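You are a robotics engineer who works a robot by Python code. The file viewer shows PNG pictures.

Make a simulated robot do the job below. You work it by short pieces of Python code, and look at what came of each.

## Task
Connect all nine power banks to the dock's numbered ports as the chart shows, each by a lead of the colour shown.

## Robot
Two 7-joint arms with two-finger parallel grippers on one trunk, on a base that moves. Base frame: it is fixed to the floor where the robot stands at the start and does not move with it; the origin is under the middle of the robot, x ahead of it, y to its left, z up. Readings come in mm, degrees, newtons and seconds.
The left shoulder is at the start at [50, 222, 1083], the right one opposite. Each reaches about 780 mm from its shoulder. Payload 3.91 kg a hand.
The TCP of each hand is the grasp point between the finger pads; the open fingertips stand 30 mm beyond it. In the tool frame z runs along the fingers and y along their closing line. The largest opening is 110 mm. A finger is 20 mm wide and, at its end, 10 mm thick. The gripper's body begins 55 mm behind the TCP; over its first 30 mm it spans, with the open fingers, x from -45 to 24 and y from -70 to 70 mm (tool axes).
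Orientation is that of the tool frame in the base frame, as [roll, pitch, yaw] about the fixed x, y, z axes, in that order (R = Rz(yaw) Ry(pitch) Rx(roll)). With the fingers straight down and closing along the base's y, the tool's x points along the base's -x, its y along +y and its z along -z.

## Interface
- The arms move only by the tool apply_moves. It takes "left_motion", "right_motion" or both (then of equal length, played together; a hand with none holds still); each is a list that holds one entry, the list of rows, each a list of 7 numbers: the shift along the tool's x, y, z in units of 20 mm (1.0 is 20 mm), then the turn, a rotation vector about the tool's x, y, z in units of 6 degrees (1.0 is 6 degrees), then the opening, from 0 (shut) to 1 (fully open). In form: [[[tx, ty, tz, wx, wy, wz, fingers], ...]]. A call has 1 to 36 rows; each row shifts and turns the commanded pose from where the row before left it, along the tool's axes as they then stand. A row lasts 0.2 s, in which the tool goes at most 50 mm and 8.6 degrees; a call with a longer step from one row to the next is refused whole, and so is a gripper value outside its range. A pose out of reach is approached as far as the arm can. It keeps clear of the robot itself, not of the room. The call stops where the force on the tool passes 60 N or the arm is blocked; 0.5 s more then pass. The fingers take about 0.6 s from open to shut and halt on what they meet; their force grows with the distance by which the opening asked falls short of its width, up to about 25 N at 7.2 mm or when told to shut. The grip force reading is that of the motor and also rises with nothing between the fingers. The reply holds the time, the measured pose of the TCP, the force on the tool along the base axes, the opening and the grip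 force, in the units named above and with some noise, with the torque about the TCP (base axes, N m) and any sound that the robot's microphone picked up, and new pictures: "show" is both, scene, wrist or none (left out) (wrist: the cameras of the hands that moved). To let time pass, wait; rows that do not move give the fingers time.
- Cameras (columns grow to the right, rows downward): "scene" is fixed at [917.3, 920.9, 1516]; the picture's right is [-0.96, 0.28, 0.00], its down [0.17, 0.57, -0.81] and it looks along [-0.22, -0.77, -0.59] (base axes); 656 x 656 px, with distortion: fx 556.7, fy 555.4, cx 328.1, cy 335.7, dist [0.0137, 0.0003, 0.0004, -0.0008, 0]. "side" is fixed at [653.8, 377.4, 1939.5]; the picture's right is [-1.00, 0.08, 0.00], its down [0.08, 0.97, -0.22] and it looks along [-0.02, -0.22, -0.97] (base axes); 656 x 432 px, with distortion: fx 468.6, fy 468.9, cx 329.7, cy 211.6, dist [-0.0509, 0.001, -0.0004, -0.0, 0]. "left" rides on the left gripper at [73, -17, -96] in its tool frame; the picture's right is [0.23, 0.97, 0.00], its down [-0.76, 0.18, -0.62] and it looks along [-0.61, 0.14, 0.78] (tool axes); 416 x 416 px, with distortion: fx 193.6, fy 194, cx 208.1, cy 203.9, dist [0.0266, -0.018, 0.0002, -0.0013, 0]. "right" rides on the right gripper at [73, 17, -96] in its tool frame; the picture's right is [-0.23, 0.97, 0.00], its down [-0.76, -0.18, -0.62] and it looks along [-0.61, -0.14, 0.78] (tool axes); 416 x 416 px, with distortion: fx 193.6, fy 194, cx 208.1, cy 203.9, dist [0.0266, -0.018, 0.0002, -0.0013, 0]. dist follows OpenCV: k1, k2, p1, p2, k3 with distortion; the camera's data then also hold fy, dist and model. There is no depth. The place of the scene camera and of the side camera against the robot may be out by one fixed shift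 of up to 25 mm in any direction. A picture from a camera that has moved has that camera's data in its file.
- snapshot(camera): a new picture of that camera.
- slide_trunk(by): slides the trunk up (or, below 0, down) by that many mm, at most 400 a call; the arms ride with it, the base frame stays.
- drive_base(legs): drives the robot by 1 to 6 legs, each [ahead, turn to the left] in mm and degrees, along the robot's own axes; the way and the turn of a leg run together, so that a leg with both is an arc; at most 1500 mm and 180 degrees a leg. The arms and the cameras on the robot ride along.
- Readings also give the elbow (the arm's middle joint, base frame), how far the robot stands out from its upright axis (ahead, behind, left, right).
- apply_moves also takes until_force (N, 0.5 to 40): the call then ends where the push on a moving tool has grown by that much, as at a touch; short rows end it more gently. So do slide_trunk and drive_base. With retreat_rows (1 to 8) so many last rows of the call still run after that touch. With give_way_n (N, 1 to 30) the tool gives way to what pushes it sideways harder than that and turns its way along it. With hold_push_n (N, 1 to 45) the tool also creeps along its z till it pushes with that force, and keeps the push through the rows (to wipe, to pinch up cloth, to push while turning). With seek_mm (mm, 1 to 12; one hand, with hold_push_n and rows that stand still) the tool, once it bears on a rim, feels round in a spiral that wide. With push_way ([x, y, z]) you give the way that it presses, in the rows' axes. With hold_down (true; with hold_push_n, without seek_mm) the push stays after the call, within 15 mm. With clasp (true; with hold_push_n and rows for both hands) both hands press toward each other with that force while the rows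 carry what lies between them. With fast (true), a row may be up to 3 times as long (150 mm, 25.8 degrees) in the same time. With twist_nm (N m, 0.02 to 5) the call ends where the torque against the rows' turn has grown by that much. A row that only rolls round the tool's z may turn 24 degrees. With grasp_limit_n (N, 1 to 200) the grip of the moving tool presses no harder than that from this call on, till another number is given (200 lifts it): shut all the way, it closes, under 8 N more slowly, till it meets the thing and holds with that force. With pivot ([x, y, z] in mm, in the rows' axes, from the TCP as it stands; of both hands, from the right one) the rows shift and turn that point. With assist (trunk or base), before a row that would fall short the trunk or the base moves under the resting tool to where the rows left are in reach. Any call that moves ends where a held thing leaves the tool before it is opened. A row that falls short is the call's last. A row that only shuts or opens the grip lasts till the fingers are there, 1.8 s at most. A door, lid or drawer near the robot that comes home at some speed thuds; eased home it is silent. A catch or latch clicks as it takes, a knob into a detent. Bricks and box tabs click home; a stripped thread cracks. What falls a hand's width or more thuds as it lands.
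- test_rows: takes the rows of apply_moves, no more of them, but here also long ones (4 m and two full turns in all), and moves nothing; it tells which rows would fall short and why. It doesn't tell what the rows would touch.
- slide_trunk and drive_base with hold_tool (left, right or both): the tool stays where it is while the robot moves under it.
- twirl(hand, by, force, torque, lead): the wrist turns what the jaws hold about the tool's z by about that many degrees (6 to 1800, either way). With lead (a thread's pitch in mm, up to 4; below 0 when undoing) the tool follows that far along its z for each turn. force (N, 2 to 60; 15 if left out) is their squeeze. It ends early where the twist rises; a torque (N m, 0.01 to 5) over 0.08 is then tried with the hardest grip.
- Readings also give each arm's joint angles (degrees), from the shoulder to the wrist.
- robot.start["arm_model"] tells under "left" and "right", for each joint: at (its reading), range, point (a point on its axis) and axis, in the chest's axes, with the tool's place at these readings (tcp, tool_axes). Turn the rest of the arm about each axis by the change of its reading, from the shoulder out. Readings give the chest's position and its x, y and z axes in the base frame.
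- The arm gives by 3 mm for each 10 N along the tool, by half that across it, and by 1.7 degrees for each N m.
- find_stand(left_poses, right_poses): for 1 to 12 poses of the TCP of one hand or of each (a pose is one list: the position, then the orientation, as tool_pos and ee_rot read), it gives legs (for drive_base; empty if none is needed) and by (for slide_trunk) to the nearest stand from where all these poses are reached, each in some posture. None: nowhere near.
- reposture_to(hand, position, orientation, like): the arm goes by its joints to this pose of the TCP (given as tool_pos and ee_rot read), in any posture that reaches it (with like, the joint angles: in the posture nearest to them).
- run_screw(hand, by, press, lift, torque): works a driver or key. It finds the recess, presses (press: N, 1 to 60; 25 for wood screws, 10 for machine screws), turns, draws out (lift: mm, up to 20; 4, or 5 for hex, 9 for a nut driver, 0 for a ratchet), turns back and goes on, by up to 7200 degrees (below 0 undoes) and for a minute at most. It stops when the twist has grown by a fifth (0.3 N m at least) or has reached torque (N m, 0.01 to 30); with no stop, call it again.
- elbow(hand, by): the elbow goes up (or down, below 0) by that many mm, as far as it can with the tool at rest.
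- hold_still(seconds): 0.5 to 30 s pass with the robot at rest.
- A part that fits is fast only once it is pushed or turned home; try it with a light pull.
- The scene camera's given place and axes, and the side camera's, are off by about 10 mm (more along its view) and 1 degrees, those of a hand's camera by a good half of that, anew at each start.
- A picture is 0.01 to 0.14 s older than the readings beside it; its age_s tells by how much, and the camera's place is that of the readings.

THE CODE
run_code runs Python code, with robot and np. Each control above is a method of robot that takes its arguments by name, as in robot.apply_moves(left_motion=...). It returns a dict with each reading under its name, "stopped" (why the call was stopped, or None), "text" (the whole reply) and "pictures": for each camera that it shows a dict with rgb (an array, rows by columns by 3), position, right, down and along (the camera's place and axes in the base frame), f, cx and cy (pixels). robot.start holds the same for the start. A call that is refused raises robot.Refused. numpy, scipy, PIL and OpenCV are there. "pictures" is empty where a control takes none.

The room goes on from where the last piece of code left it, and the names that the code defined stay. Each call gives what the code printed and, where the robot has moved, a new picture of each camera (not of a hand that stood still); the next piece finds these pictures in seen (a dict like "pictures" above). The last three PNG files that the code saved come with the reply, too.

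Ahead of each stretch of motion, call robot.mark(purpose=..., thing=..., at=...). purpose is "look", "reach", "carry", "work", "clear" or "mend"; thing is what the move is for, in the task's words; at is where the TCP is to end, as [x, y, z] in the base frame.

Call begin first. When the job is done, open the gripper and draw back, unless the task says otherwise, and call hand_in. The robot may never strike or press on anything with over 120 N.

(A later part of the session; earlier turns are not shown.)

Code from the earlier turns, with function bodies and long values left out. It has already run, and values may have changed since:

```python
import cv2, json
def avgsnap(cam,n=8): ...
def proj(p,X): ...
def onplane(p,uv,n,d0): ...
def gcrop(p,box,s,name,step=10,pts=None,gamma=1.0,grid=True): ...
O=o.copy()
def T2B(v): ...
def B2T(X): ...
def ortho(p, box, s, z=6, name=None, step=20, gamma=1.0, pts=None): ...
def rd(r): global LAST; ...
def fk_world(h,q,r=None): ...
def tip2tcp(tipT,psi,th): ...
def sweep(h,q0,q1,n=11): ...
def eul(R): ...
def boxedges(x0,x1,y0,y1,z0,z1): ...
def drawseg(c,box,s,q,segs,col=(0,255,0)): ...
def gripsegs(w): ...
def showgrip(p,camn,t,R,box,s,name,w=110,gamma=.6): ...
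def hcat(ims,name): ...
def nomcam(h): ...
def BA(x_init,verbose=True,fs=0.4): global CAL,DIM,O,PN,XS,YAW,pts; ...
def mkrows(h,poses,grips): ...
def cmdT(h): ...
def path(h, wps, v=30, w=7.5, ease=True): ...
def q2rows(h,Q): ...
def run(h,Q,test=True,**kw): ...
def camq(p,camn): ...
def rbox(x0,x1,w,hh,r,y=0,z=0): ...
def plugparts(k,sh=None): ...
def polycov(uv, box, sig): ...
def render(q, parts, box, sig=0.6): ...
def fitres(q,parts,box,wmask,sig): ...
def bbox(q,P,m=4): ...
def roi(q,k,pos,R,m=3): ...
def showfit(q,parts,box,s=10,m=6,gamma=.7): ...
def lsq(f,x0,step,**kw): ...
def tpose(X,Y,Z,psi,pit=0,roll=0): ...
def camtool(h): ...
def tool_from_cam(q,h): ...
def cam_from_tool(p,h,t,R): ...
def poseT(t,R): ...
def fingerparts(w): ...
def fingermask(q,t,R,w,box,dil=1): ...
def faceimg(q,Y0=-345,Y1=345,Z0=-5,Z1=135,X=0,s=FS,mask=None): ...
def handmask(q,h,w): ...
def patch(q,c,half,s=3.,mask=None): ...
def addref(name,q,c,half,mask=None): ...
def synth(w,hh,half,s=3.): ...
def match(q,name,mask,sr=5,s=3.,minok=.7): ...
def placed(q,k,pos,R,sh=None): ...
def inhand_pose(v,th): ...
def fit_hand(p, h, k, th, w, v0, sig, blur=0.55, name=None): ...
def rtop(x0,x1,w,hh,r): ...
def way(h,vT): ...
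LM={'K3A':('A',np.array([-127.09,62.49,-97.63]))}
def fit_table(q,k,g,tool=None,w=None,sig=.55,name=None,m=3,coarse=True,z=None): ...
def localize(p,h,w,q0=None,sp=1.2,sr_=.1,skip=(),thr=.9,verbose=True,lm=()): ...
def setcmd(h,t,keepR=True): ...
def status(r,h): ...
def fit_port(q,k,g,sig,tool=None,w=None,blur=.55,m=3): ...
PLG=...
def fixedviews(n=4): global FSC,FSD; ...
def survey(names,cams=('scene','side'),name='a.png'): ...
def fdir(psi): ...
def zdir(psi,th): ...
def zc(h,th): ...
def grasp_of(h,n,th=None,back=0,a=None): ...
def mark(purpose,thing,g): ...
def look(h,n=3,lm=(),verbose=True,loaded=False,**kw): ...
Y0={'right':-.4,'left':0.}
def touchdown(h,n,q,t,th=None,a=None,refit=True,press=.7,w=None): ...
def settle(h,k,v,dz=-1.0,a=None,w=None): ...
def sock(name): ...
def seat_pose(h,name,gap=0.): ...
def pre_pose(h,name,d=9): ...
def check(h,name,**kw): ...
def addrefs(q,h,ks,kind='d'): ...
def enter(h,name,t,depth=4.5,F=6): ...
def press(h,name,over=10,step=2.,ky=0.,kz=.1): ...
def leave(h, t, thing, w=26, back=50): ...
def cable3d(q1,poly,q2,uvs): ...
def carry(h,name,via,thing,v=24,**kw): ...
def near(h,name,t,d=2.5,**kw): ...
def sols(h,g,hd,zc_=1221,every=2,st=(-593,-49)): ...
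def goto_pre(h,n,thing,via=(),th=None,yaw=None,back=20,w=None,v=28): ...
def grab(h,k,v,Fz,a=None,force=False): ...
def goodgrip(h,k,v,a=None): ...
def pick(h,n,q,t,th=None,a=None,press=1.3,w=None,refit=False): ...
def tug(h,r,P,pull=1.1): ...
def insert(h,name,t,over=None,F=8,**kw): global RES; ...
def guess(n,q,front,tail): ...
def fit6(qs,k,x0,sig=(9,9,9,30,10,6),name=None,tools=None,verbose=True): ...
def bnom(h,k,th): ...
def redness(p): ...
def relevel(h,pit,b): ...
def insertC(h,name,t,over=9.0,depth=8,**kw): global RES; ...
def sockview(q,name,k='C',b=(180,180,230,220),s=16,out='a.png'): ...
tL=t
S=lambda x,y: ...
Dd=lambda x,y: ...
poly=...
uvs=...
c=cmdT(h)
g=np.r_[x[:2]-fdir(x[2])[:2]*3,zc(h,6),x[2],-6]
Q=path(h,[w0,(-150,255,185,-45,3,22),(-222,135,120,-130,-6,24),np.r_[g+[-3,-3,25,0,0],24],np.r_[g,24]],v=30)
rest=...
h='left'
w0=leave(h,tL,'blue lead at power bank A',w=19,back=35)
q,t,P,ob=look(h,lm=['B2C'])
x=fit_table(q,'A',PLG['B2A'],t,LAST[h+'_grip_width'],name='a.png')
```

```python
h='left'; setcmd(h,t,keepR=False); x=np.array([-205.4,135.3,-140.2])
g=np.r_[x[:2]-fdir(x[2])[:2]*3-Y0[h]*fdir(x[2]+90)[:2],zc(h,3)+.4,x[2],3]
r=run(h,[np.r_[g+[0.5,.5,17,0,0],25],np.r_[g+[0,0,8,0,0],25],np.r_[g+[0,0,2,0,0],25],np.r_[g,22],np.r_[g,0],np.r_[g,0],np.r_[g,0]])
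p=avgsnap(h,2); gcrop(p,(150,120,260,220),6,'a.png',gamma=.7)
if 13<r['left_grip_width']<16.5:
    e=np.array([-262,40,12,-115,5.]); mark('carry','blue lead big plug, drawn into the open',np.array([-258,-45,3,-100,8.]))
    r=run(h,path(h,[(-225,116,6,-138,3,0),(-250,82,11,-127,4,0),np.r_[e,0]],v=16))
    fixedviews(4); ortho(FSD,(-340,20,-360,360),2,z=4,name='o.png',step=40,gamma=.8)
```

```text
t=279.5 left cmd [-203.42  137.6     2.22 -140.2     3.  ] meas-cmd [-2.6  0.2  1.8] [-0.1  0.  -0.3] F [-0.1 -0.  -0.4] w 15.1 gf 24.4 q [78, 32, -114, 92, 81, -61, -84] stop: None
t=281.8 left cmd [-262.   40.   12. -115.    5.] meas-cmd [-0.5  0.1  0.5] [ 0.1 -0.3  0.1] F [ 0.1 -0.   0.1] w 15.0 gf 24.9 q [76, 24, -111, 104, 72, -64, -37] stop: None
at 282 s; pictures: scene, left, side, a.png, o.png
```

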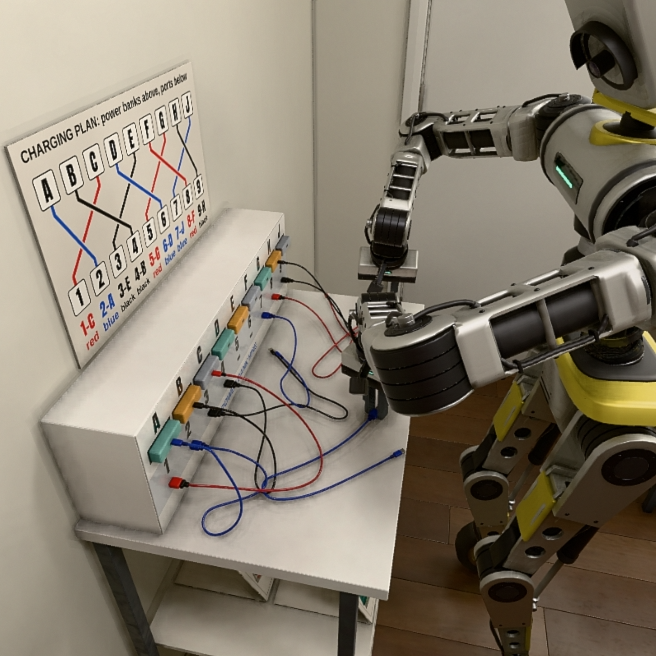

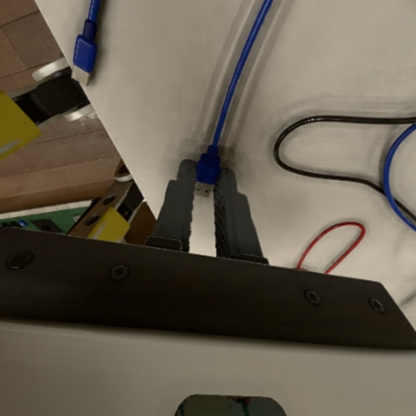

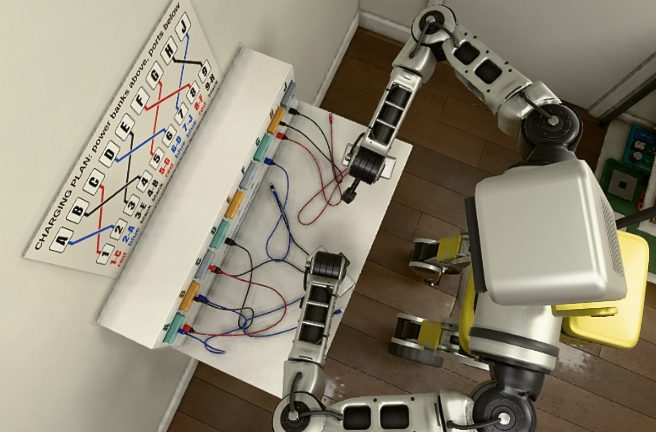

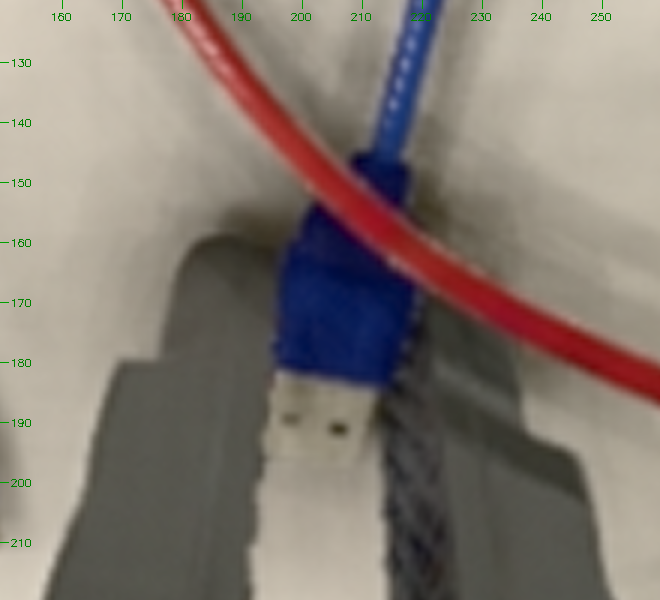

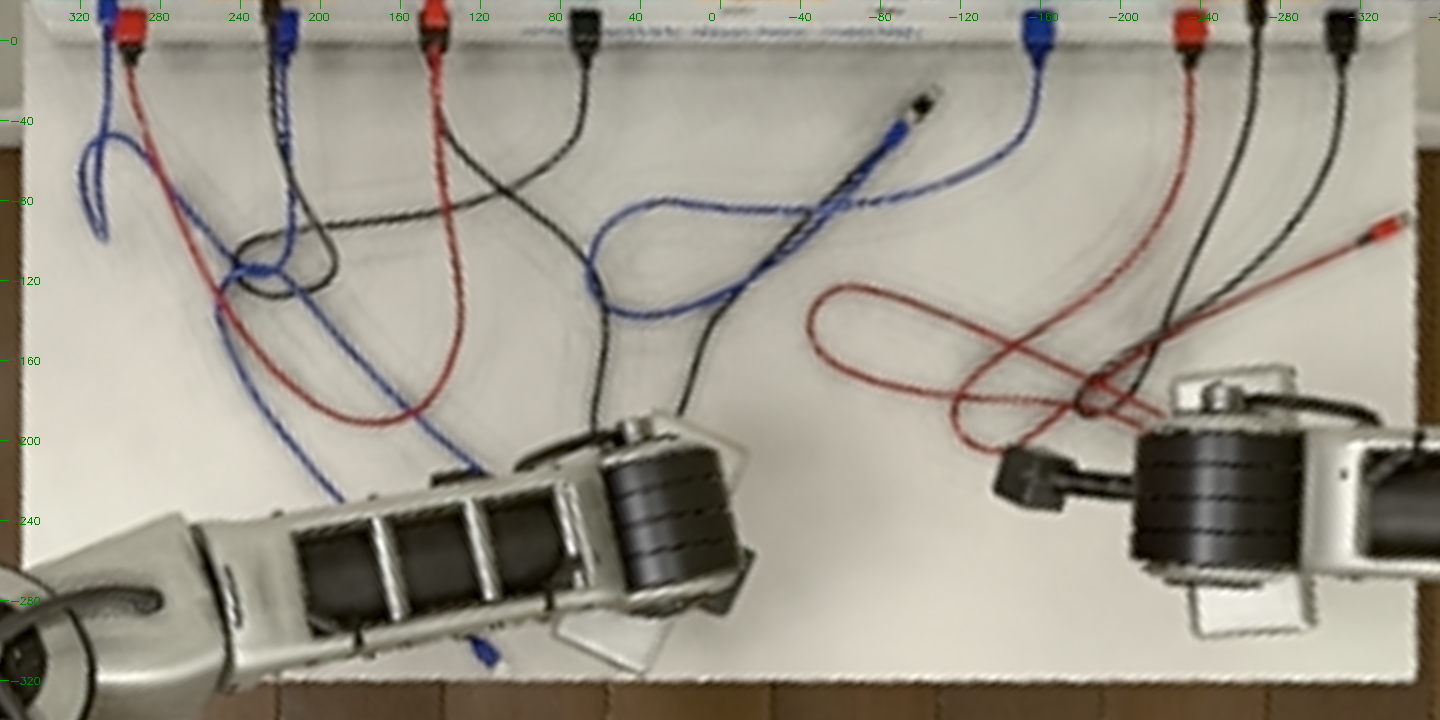

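```python
h='left'; e=np.array([-246,-14,g[2],-76,3.])
r=run(h,path(h,[(-260,10,11,-98,4,0),np.r_[e+[0,2,4,-2,0],0],np.r_[e,0]],v=14),show='none')
x=np.r_[e[:2]+fdir(e[3])[:2]*3.3+Y0[h]*fdir(e[3]+90)[:2],e[3]]; PLG['B2A']=x
gp=grasp_of(h,'B2A',back=16); mark('reach','blue lead big plug, gripped anew at a slant for the port',gp)
Q=np.vstack([np.r_[e,26],path(h,[np.r_[e+[0,0,9,0,6],26],np.r_[gp,26]],v=12)]); Q[1:,5]=26
r=run(h,np.vstack([Q,Q[-1]]))
q,t,P,ob=look(h,4)
x=fit_table(q,'A',PLG['B2A'],t,LAST[h+'_grip_width'],name='a.png'); print(x[0],PLG['B2A'])
fixedviews(4); ortho(FSD,(-340,20,-360,360),2,z=4,name='o.png',step=40,gamma=.8)
```

```text
t=283.4 left cmd [-246.    -14.      2.22  -76.      3.  ] meas-cmd [-2.1 -0.1  0.8] [ 0.2 -0.1 -0.3] F [0.2 1.  1.5] w 15.0 gf 24.9 q [70, 13, -107, 96, 67, -69, 5] stop: None
t=285.4 left cmd [-249.5     2.11   20.14  -76.     35.  ] meas-cmd [-1.  1.  2.] [ 0.  -0.1 -0.2] F [ 0.5  0.1 -0.1] w 26.0 gf 0.0 q [63, 38, -104, 108, 64, -35, -9] stop: None
 loc t3(0.95 -0.1 0.0) p5(0.99 0.0 -0.0) | shift [ 0.48  1.34 -1.98] [ 0.03  0.04 -0.05]
  tool [-249.54    2.89   20.92  -76.2    35.03    0.04] cmd [-249.5     2.11   20.14  -76.     35.  ]
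[-247.14  -12.56 -100.91] [-244.72  -17.08  -76.  ]
at 285 s; pictures: scene, left, side, a.png, o.png
```

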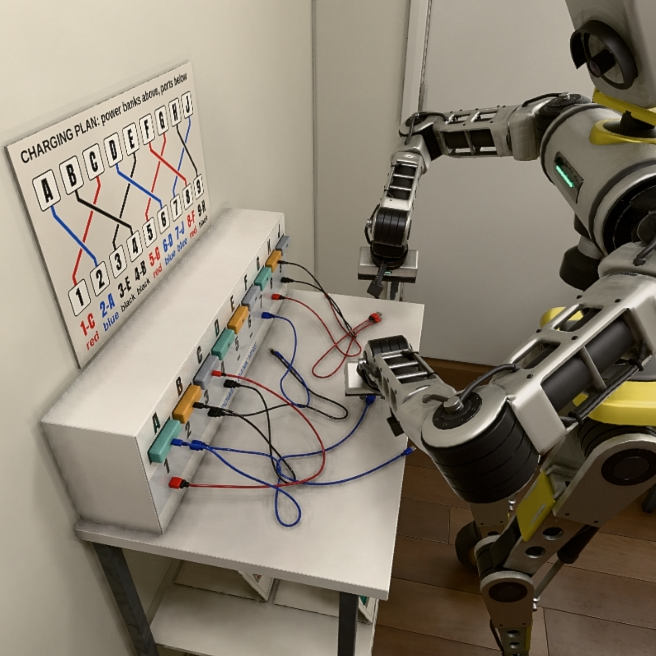

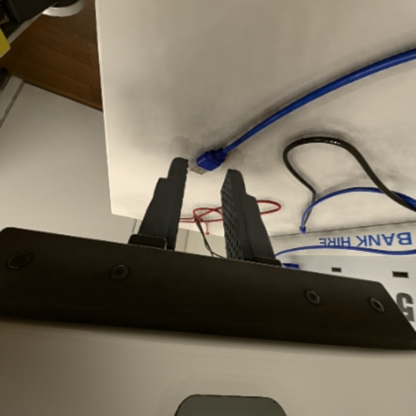

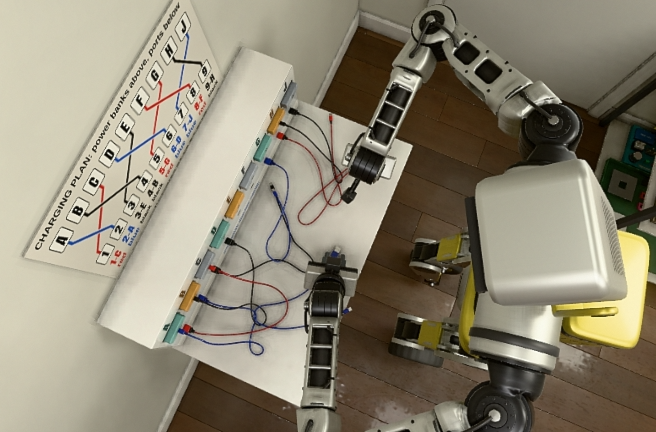

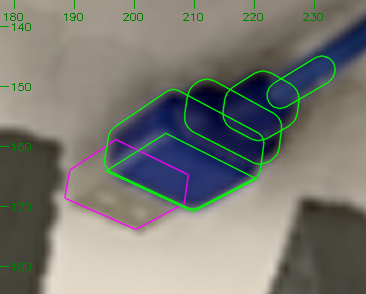

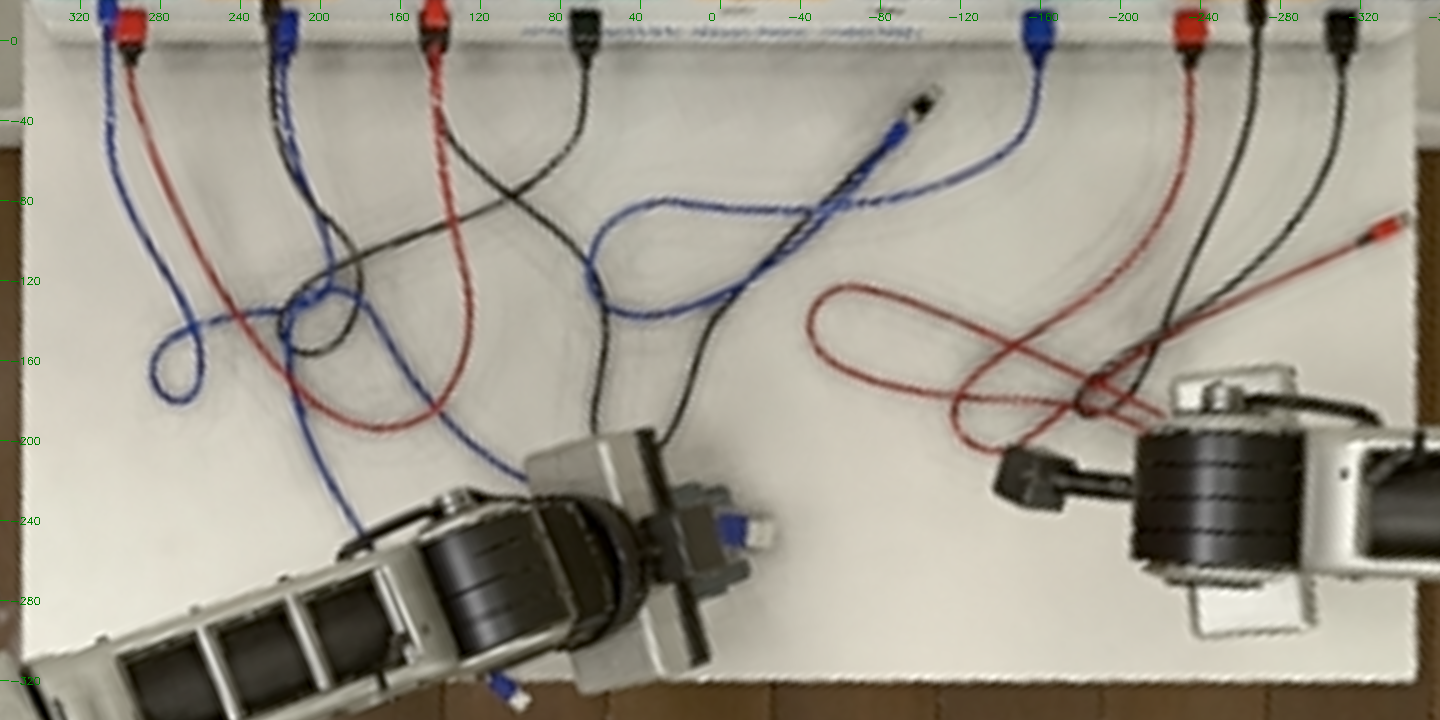

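```python
X6=fit6([q,FSD],'A',[-247,-12.6,4,-99,0,0],name='a.png',tools=[(t,LAST['left_grip_width']),None])
gcrop(FSC,(330,380,430,480),9,'s.png',gamma=.8)
```

```text
A [-246.5  -13.8    3.3 -101.    -1.1   -2.2] lift -0.6 sd [0.08 0.16 0.1  0.26 0.23 0.45]
at 285 s; pictures: a.png, s.png
```

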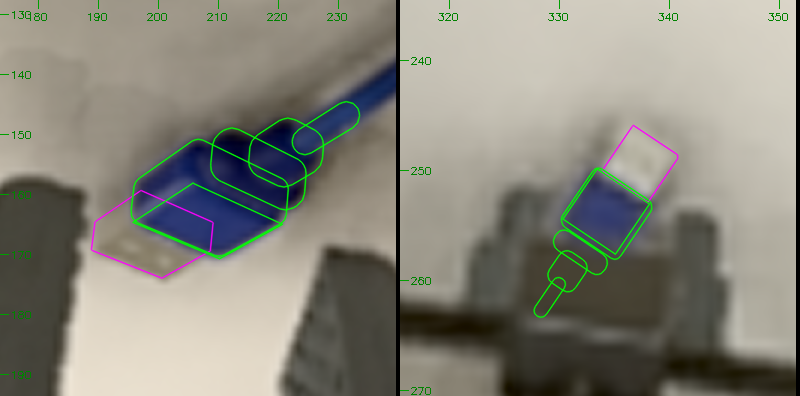

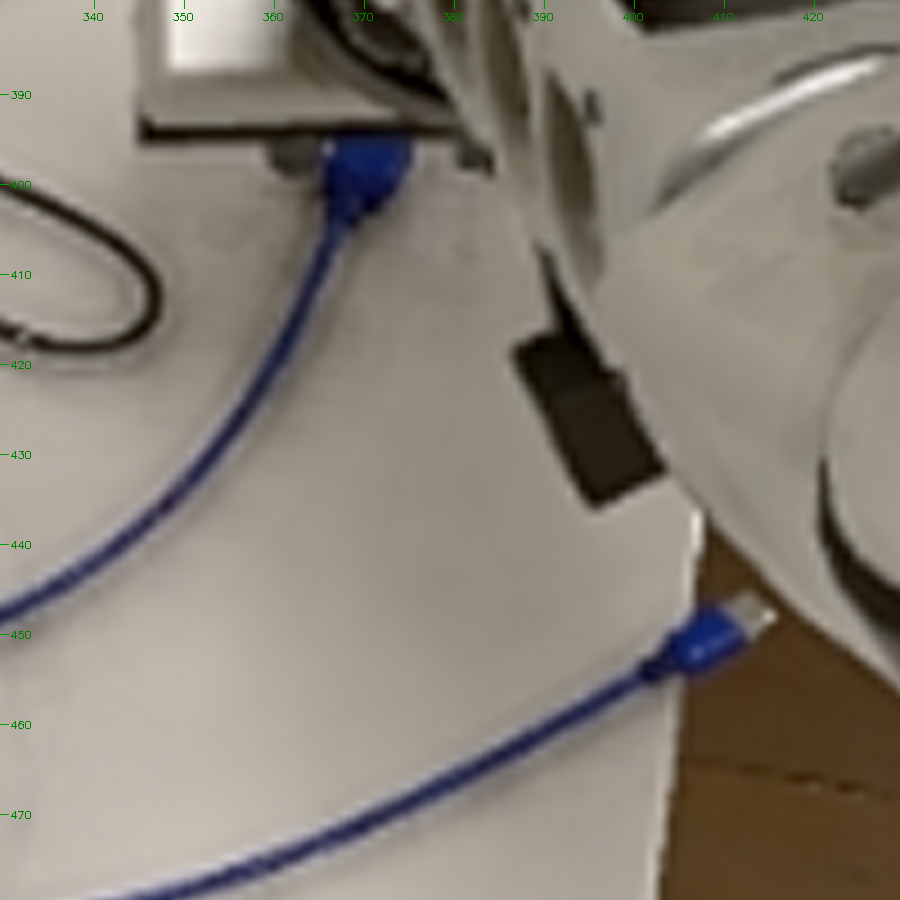

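```python
h='left'; PLG['B2A']=np.array([-247.0,-12.8,-100.5]); setcmd(h,t)
gp=grasp_of(h,'B2A',back=13); r=run(h,np.vstack([path(h,[np.r_[gp,26]]),np.r_[gp,26]]))
LM['B2A']=('A',PLG['B2A']); q,t,P,ob=look(h,3,lm=['B2A'])
ok=pick(h,'B2A',q,t,a=11.2,press=1.0); print(ok)
```

```text
t=286.9 left cmd [-243.71    4.95   17.68 -100.5    35.  ] meas-cmd [-1.4 -0.6  1.4] [-0.1  0.2 -0.1] F [ 0.5 -0.3 -0.4] w 26.0 gf 0.1 q [66, 33, -103, 95, 98, -44, -58] stop: None
 loc B2A(1.00 0.1 -0.1) | shift [ 1.18  0.94 -2.22] [0.03 0.02 0.  ]
  tool [-243.41    4.02   17.52 -100.52   35.1    -0.15] cmd [-243.71    4.95   17.68 -100.5    35.  ]
t=288.2 left cmd [-245.45   -1.7     6.04 -100.5    35.  ] meas-cmd [-0.3  1.2  0.9] [-0.1  0.1  0.1] F [-0.4  0.8  2.3] w 25.9 gf 0.0 q [65, 32, -103, 94, 97, -42, -58] stop: None
  in hand [13.92  0.8  -3.09 -0.    2.25] Fz 2.3
  hop [-0.43 -2.29  0.  ]
t=289.7 left cmd [-245.89   -3.98    6.16 -100.5    35.  ] meas-cmd [-0.4  0.2  2.2] [ 0.  -0.3  0.2] F [-0.3  0.   2. ] w 14.9 gf 25.0 q [66, 31, -105, 94, 97, -41, -57] stop: None
  held [12.1   1.01 -3.08 -0.    0.09]
True
at 290 s; pictures: scene, left, side, b.png
```

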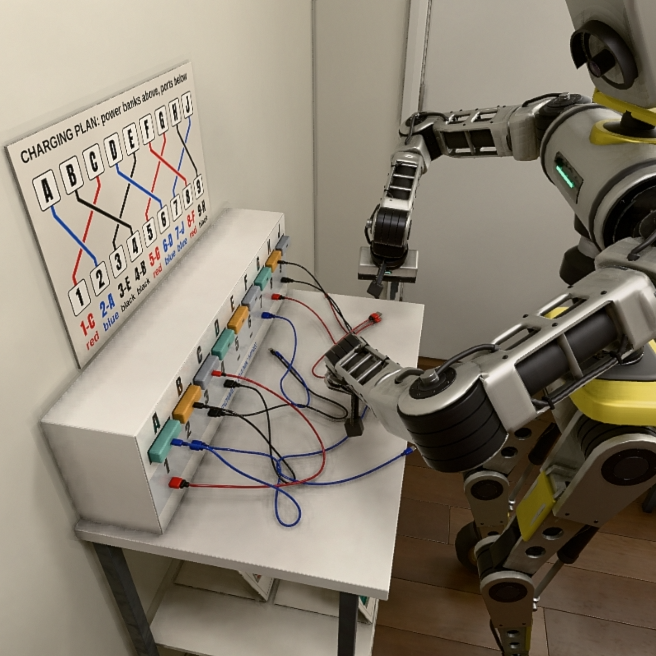

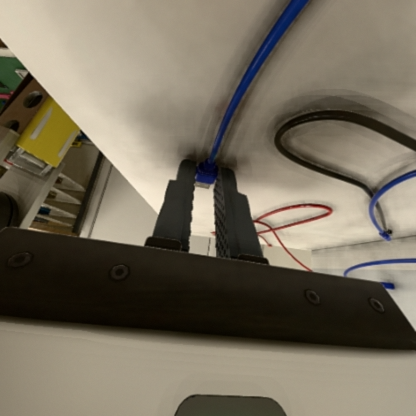

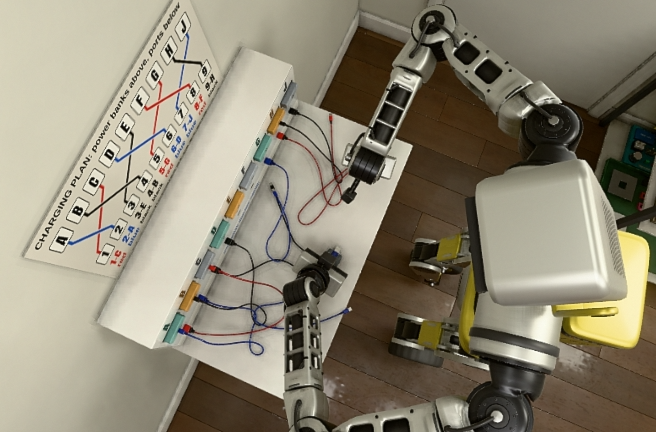

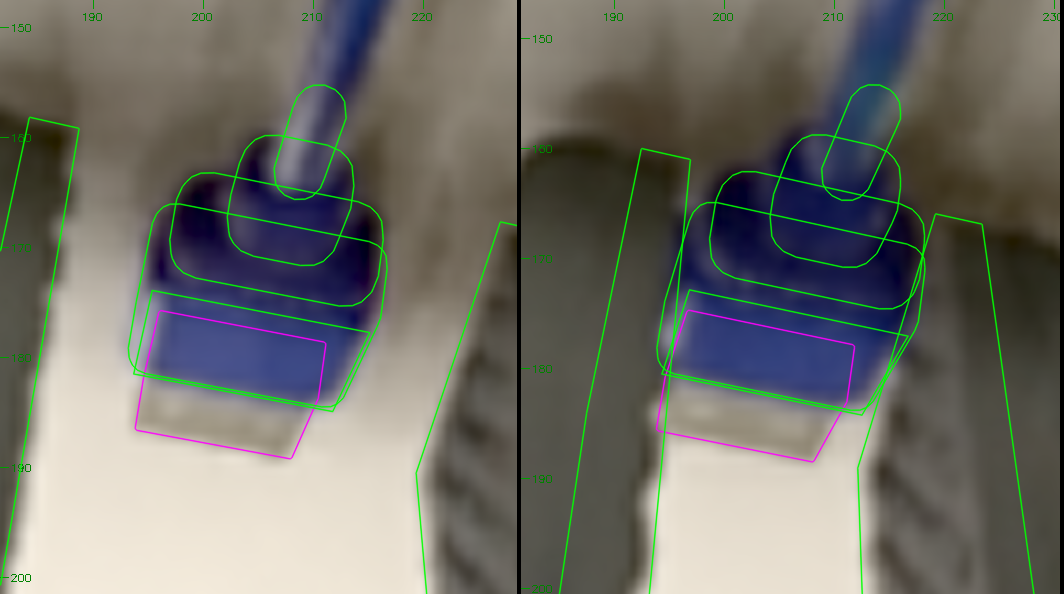

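```python
h='right'; hv=np.array([-222,-195,70,68,25.]); mark('reach','red lead of port 8, to hold it down',np.array([-203,-137,8,68,25.]))
Q=path(h,[(-250,-250,95,-10,15,10),np.r_[hv,0]],v=28); r=run(h,Q)
if r is not None:
    r=carry('left','6',[(-238,-15,38,-90,35),(-175,-48,76,-52,35),(-85,-69,78,-9,35)],'blue lead big plug to port 6',v=20)
    q,t,P,ob=check('left','6')
```

```text
t=294.5 right cmd [-222. -195.   70.   68.   25.] meas-cmd [-2.6 -0.8  1. ] [-0.1 -0.2  0.2] F [-0.3  0.6  0.6] w 0.1 gf 19.5 q [88, 68, -123, 127, 64, -38, 6] stop: None
t=298.4 left cmd [-33.1  -72.5   63.08  -0.    35.  ] meas-cmd [-1.6 -1.8  1.2] [ 0.1 -0.  -0.5] F [ 0.1  0.5 -0.5] w 14.8 gf 25.2 q [62, -4, -86, 65, 29, -68, 69] stop: None
 loc d4(0.98 0.0 -0.0) d5(0.97 0.1 -0.0) t0(0.97 -0.0 -0.0) t1(0.96 -0.0 0.1) t2(0.96 -0.0 0.1) t3(0.96 0.1 0.0) t4(0.96 0.0 -0.1) p5(0.99 -0.1 0.1) d7(0.99 -0.0 0.0) | shift [-0.85  0.05 -1.21] [ 0.03 -0.01 -0.03]
  tool [-34.95 -74.56  63.58  -0.39  35.08   0.11] cmd [-33.1  -72.5   63.08  -0.    35.  ]
  held was [12.1   1.01 -3.08 -0.    0.09] now [12.48  1.   -3.08 -0.   -0.1 ] [12.23  0.79 -2.96 -4.48  0.13]
  off [-1.85 -2.06  0.49 -0.39  0.08]
at 298 s; pictures: scene, right, left, side, a.png
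```

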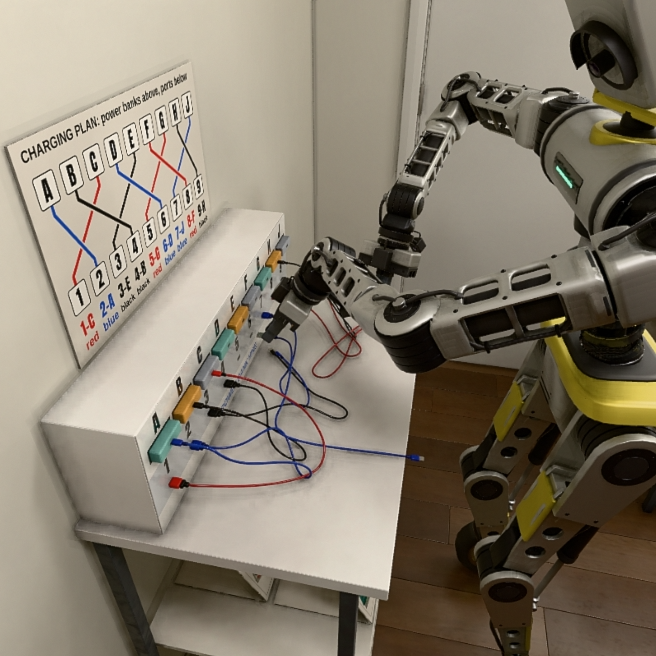

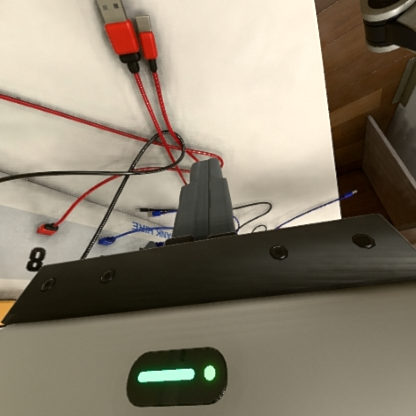

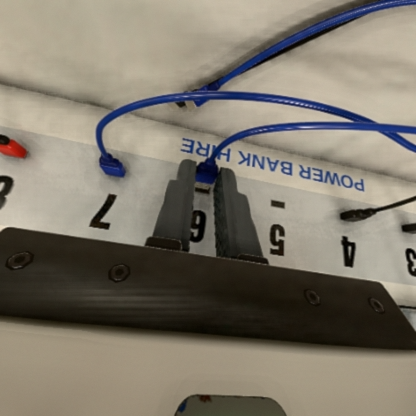

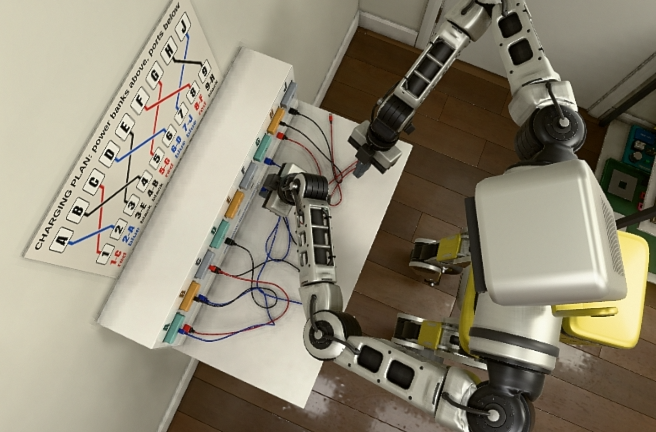

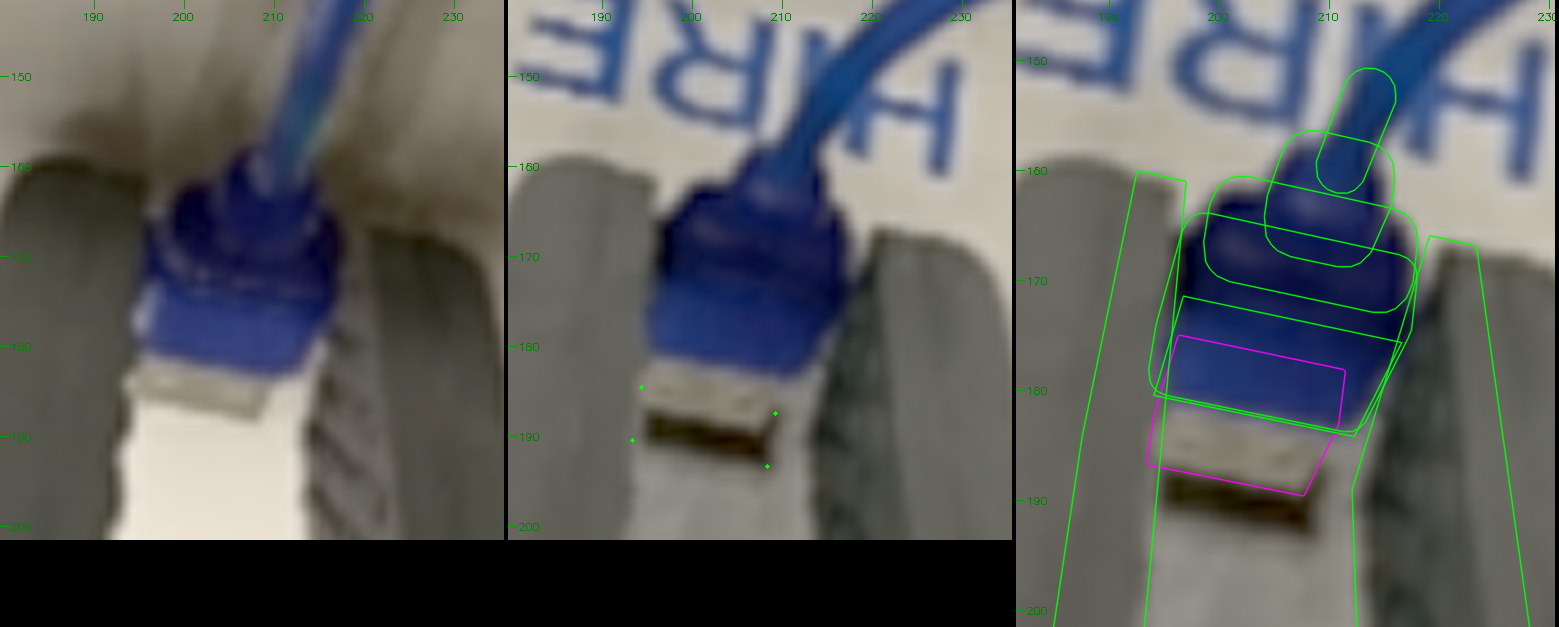

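```python
ok=insert('left','6',t); q,t,P,r=RES; print(ok); tL=t
fixedviews(6); ortho(FSD,(-380,20,-360,360),2,z=4,name='o.png',step=40,gamma=.8)
```

```text
t=299.3 left cmd [-26.6  -72.5   63.08   0.39  34.92] meas-cmd [0.1 1.2 0.5] [ 0.2 -0.3 -0.2] F [ 0.4  1.  -0.7] w 14.8 gf 25.5 q [62, -5, -85, 62, 29, -67, 68] stop: None
 loc d4(0.99 -0.0 -0.0) d5(0.97 0.2 -0.0) t0(0.97 -0.0 -0.0) t1(0.96 0.0 -0.0) t2(0.96 -0.0 0.1) t3(0.95 0.1 0.1) t4(0.95 0.0 -0.2) p5(0.99 -0.0 0.1) d7(0.98 -0.0 -0.0) | shift [-0.65  0.23 -1.5 ] [ 0.04 -0.02 -0.02]
  tool [-26.57 -71.33  62.89   0.13  35.14   0.18] cmd [-26.6  -72.5   63.08   0.39  34.92]
  off [ 0.03  1.17 -0.2   0.13  0.14]
t=301.1 left cmd [-19.1  -72.5   63.08   0.39  34.92] meas-cmd [-0.5 -0.2 -0.2] [ 0.2  0.2 -0.3] F [-3.3  0.8 -2.5] w 14.8 gf 25.0 q [62, -6, -85, 59, 30, -66, 67] stop: None
  depth 3.9 tool [-20.22 -72.81  62.26   0.1   34.72   0.18]
t=303.1 left cmd [ -3.6  -72.5   63.93   0.39  34.92] meas-cmd [-6.6  0.4  0.8] [ 0.4  0.9 -0.1] F [-15.1   4.5  -1.3] w 14.8 gf 24.9 q [63, -8, -84, 54, 32, -65, 64] stop: None
  > heard: snap
  gap -1.23 tool [-10.87 -72.91  62.6    0.28  33.92   0.4 ]
t=304.4 left cmd [-12.44 -72.5   63.24   0.39  34.92] meas-cmd [1.8 0.7 1. ] [ 0.2  0.1 -0.2] F [ 2.2 -0.5 -6. ] w 14.8 gf 25.5 q [63, -7, -86, 56, 31, -64, 66] stop: None
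  moved under pull -0.00 [-10.87 -72.81  62.35   0.06  34.87   0.13]
True
at 304 s; pictures: scene, left, side, a.png, o.png
```

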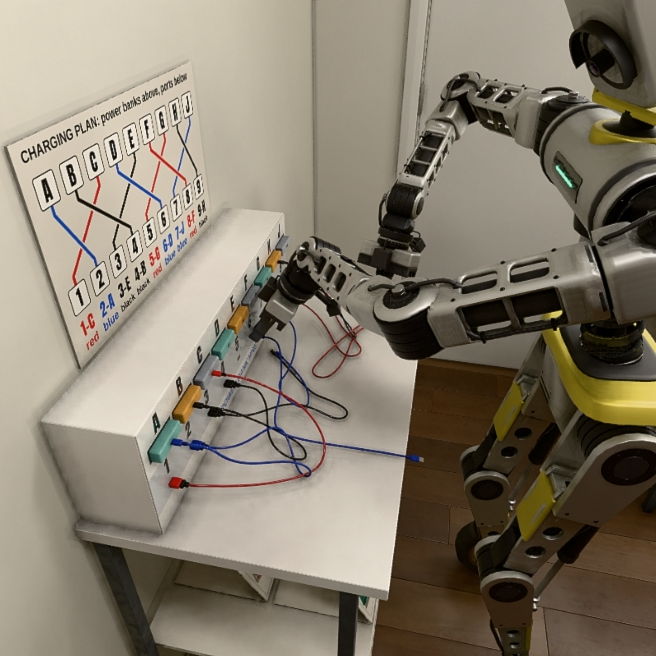

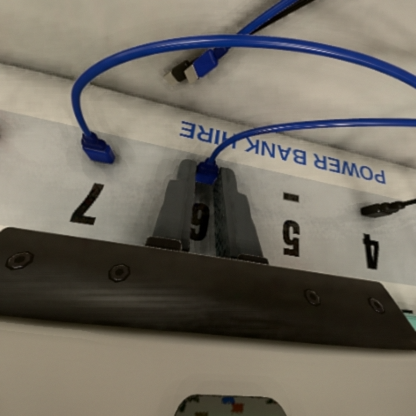

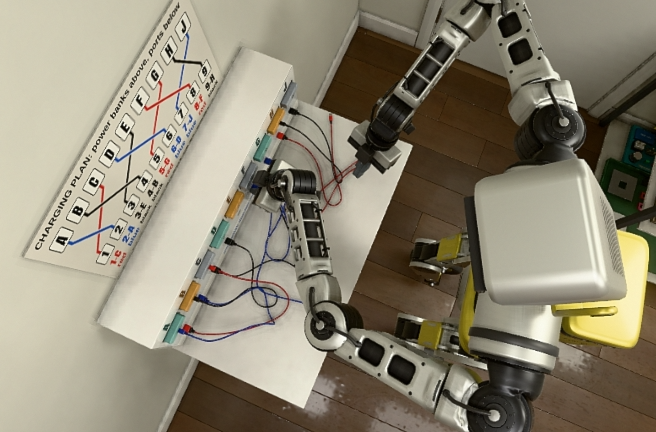

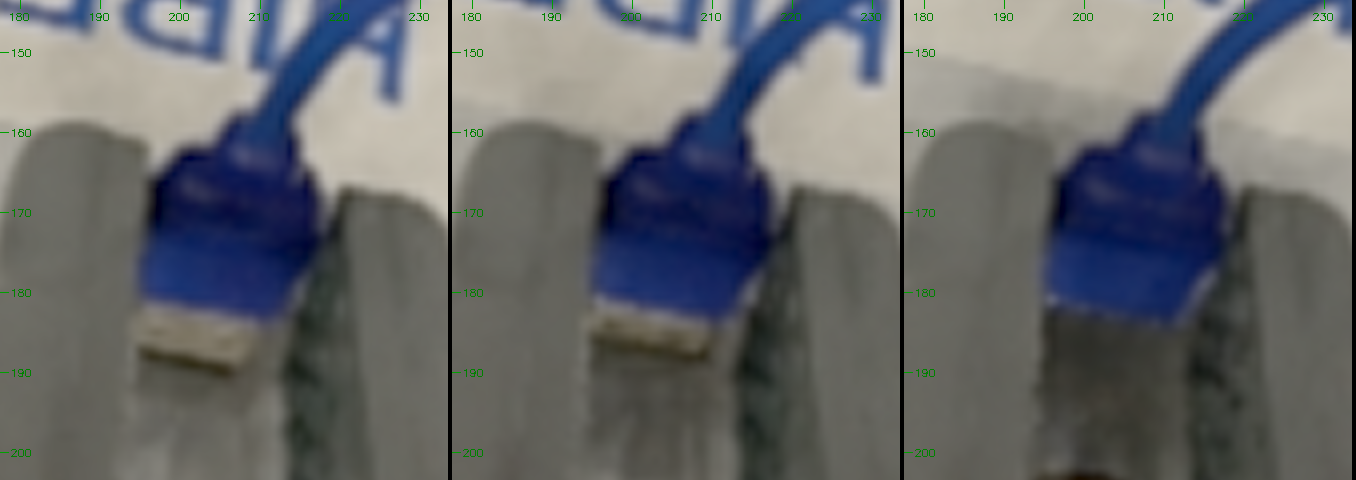

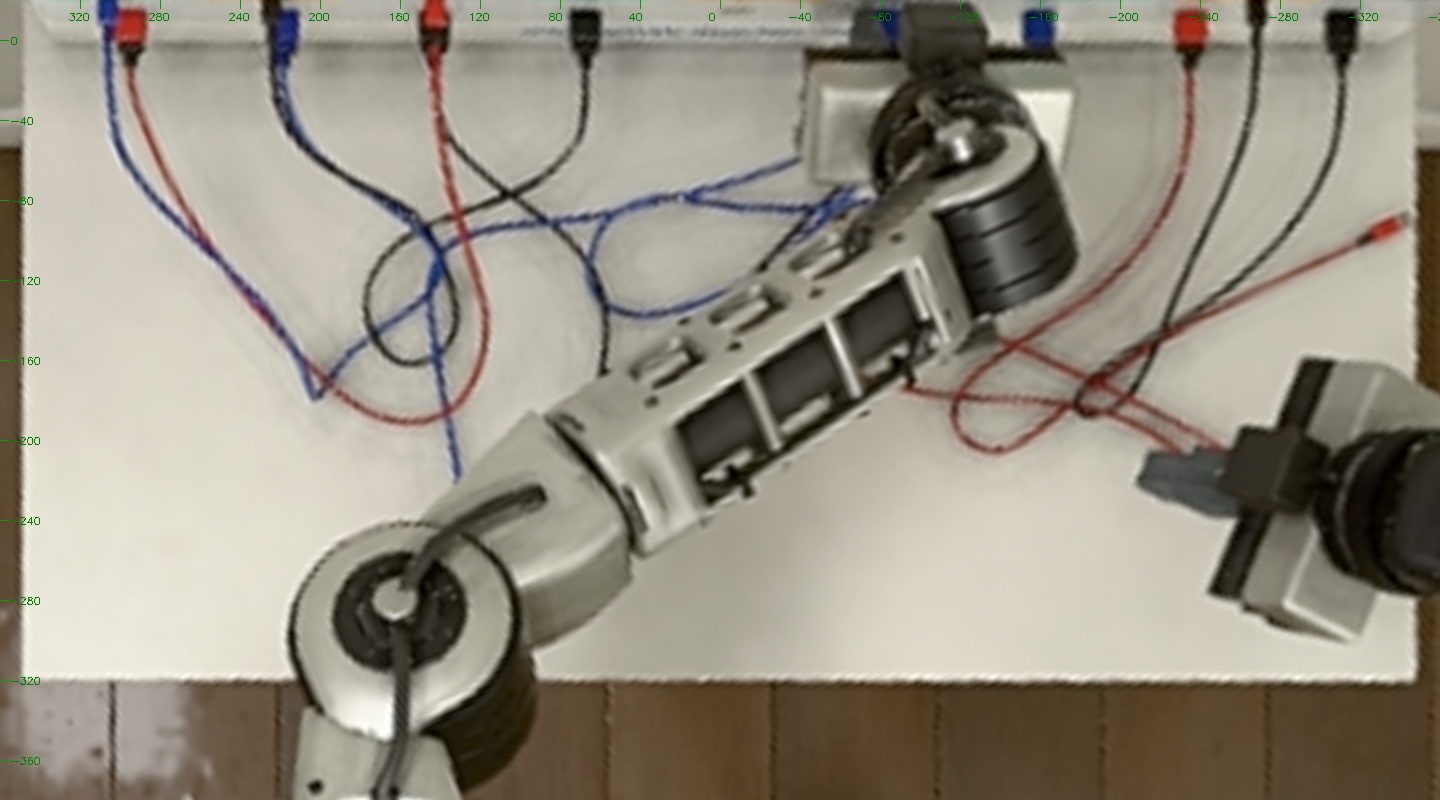

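```python
fixedviews(16); FSC_B2=FSC
gcrop(FSC,(385,440,435,475),20,'s.png',gamma=.8,step=5)
qr,tr_,Pr,ob=look('right',8)
gcrop(qr,(310,175,375,225),14,'h.png',gamma=.8,step=5)
print(guess('B2C',FSC,(419,458.6),(409,457.6)))
```

```text
loc d8(0.99 -0.1 -0.0) | shift [ 0.52 -1.53  0.02] [ 0.   -0.05  0.02]
  tool [-222.88 -196.55   69.95   67.86   25.     -0.14] cmd [-222. -195.   70.   68.   25.]
[-341.76  121.59 -178.67]
at 304 s; pictures: s.png, h.png
```

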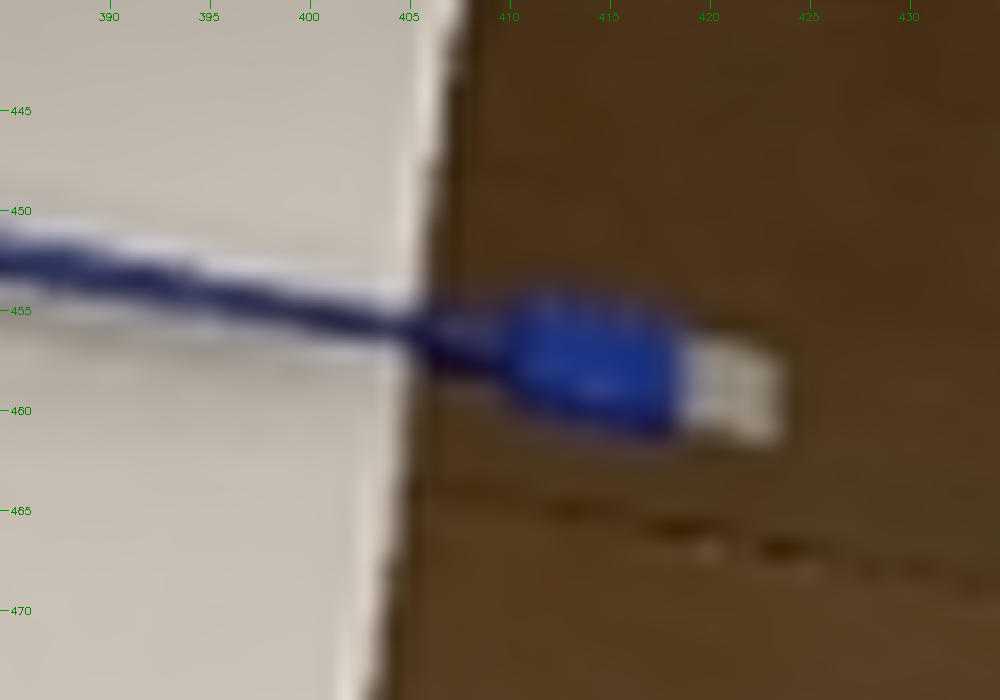

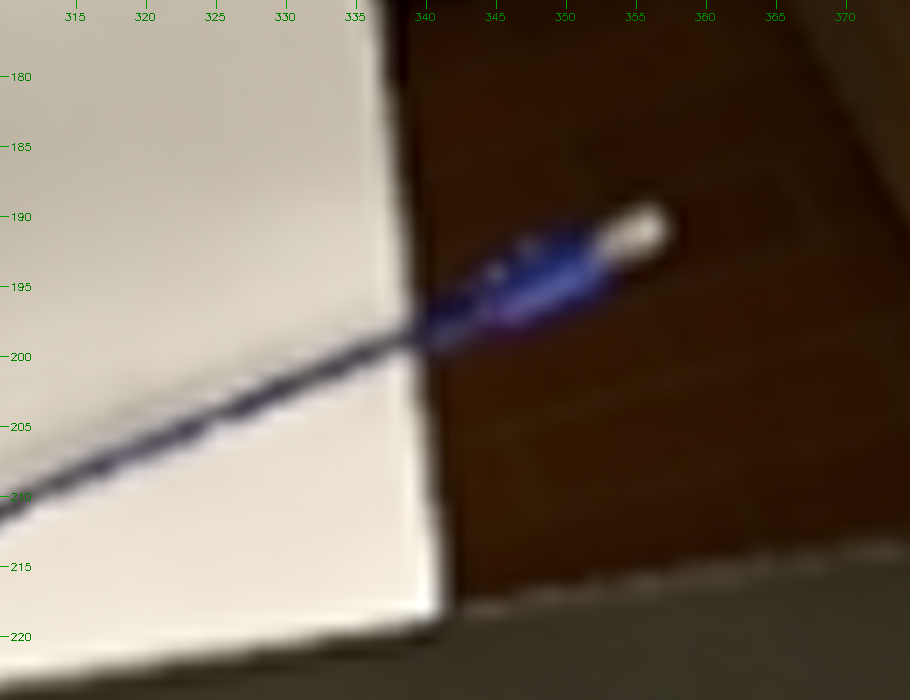

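```python
def fit6s(qs,k,x0,sig,shift=(),tools=None,name=None,ss=3.):
    # as fit6, but the cameras in shift may each be off by a small translation
    x0=np.array(x0,float); n=len(shift); y=np.r_[x0,np.zeros(3*n)]; sig=np.r_[sig,np.full(3*n,ss)]; y0=y.copy()
    def cams(y,base):
        o=[dict(q) for q in base]
        for j,i in enumerate(shift): o[i]['position']=base[i]['position']+y[6+3*j:9+3*j]
        return o
    for it,sg in enumerate((1.5,.6,.55)):
        cs=cams(y,qs); ros=[list(roi(q,k,*tpose(*y[:6]),m=(6,3,3)[it])) for q in cs]; qq=[dict(q) for q in qs]
        for i,q in enumerate(cs):
            if tools and tools[i] is not None: ros[i][1]=ros[i][1]*(1-fingermask(qs[i],*tools[i][0],tools[i][1],ros[i][0],2))
            b=ros[i][0]; yy,xx=np.mgrid[b[1]:b[3],b[0]:b[2]]; G=B2T(np.array([onplane(q,(u,v),[0,0,1],O[2]) for u,v in zip(xx.ravel(),yy.ravel())]))
            if EDGE: ros[i][1]=ros[i][1]*(G[:,0].reshape(xx.shape)<-323)
        if it==0:
            for q in qq: q['f32']=cv2.GaussianBlur(q['f32'],(0,0),1.4)
        f=lambda y:np.r_[np.concatenate([fitres(q,placed(q,k,*tpose(*y[:6])),*ro,sg) for q,ro in zip(cams(y,qq),ros)])/15,(y-y0)/sig]
        s=lsq(f,y,[.2,.2,.2,.7,.7,1.5]+[.2]*(3*n),loss='soft_l1',f_scale=1); y=s.x
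    print(k,y.round(1),'sd',np.sqrt(np.diag(np.linalg.inv(s.jac.T@s.jac)))[:6].round(2)); ims=[]; x=y[:6]
    for q in cams(y,qs):
        u=proj(q,T2B([x[0]-7*np.cos(np.radians(x[3])),x[1]-7*np.sin(np.radians(x[3])),x[2]])).astype(int); m=12 if np.linalg.norm(q['position']-T2B(x[:3]))>300 else 27
        ims.append(showfit(q,placed(q,k,*tpose(*x)),(u[0]-m,u[1]-m,u[0]+m,u[1]+m),11 if m==12 else 6))
    if name: hcat(ims,name)
    return x
EDGE=True
X6=fit6s([FSC,qr],'C',[-341.5,121,1.5,-178,3,0],(9,9,.5,30,10,6),shift=[1],name='a.png')
PLG['B2C']=X6[[0,1,3]].copy(); PLG['B2C'][2]=(PLG['B2C'][2]+360)%360-360
h='left'; c=cmdT(h); w0=np.r_[c[:3]-zdir(c[3],c[4])*50,c[3:],26]
g=grasp_of(h,'B2C',back=20); g2=grasp_of(h,'B2C',back=50); g0=grasp_of(h,'B2C')
via=[w0,(-150,-30,130,-25,26,22),(-290,80,110,-120,10,19)]
Q=path(h,via+[np.r_[g2,19],np.r_[g,19],np.r_[g0,19]],v=30); print(len(Q),robot.test_rows(left_motion=[q2rows(h,Q)[1]])['text'])
```

```text
C [-341.1  119.4    1.5 -173.7    9.2    5.1    0.4   -0.6    3.2] sd [0.09 0.46 0.49 0.91 0.55 1.98]
30 every row is in reach
at 304 s; pictures: scene, side, a.png
```

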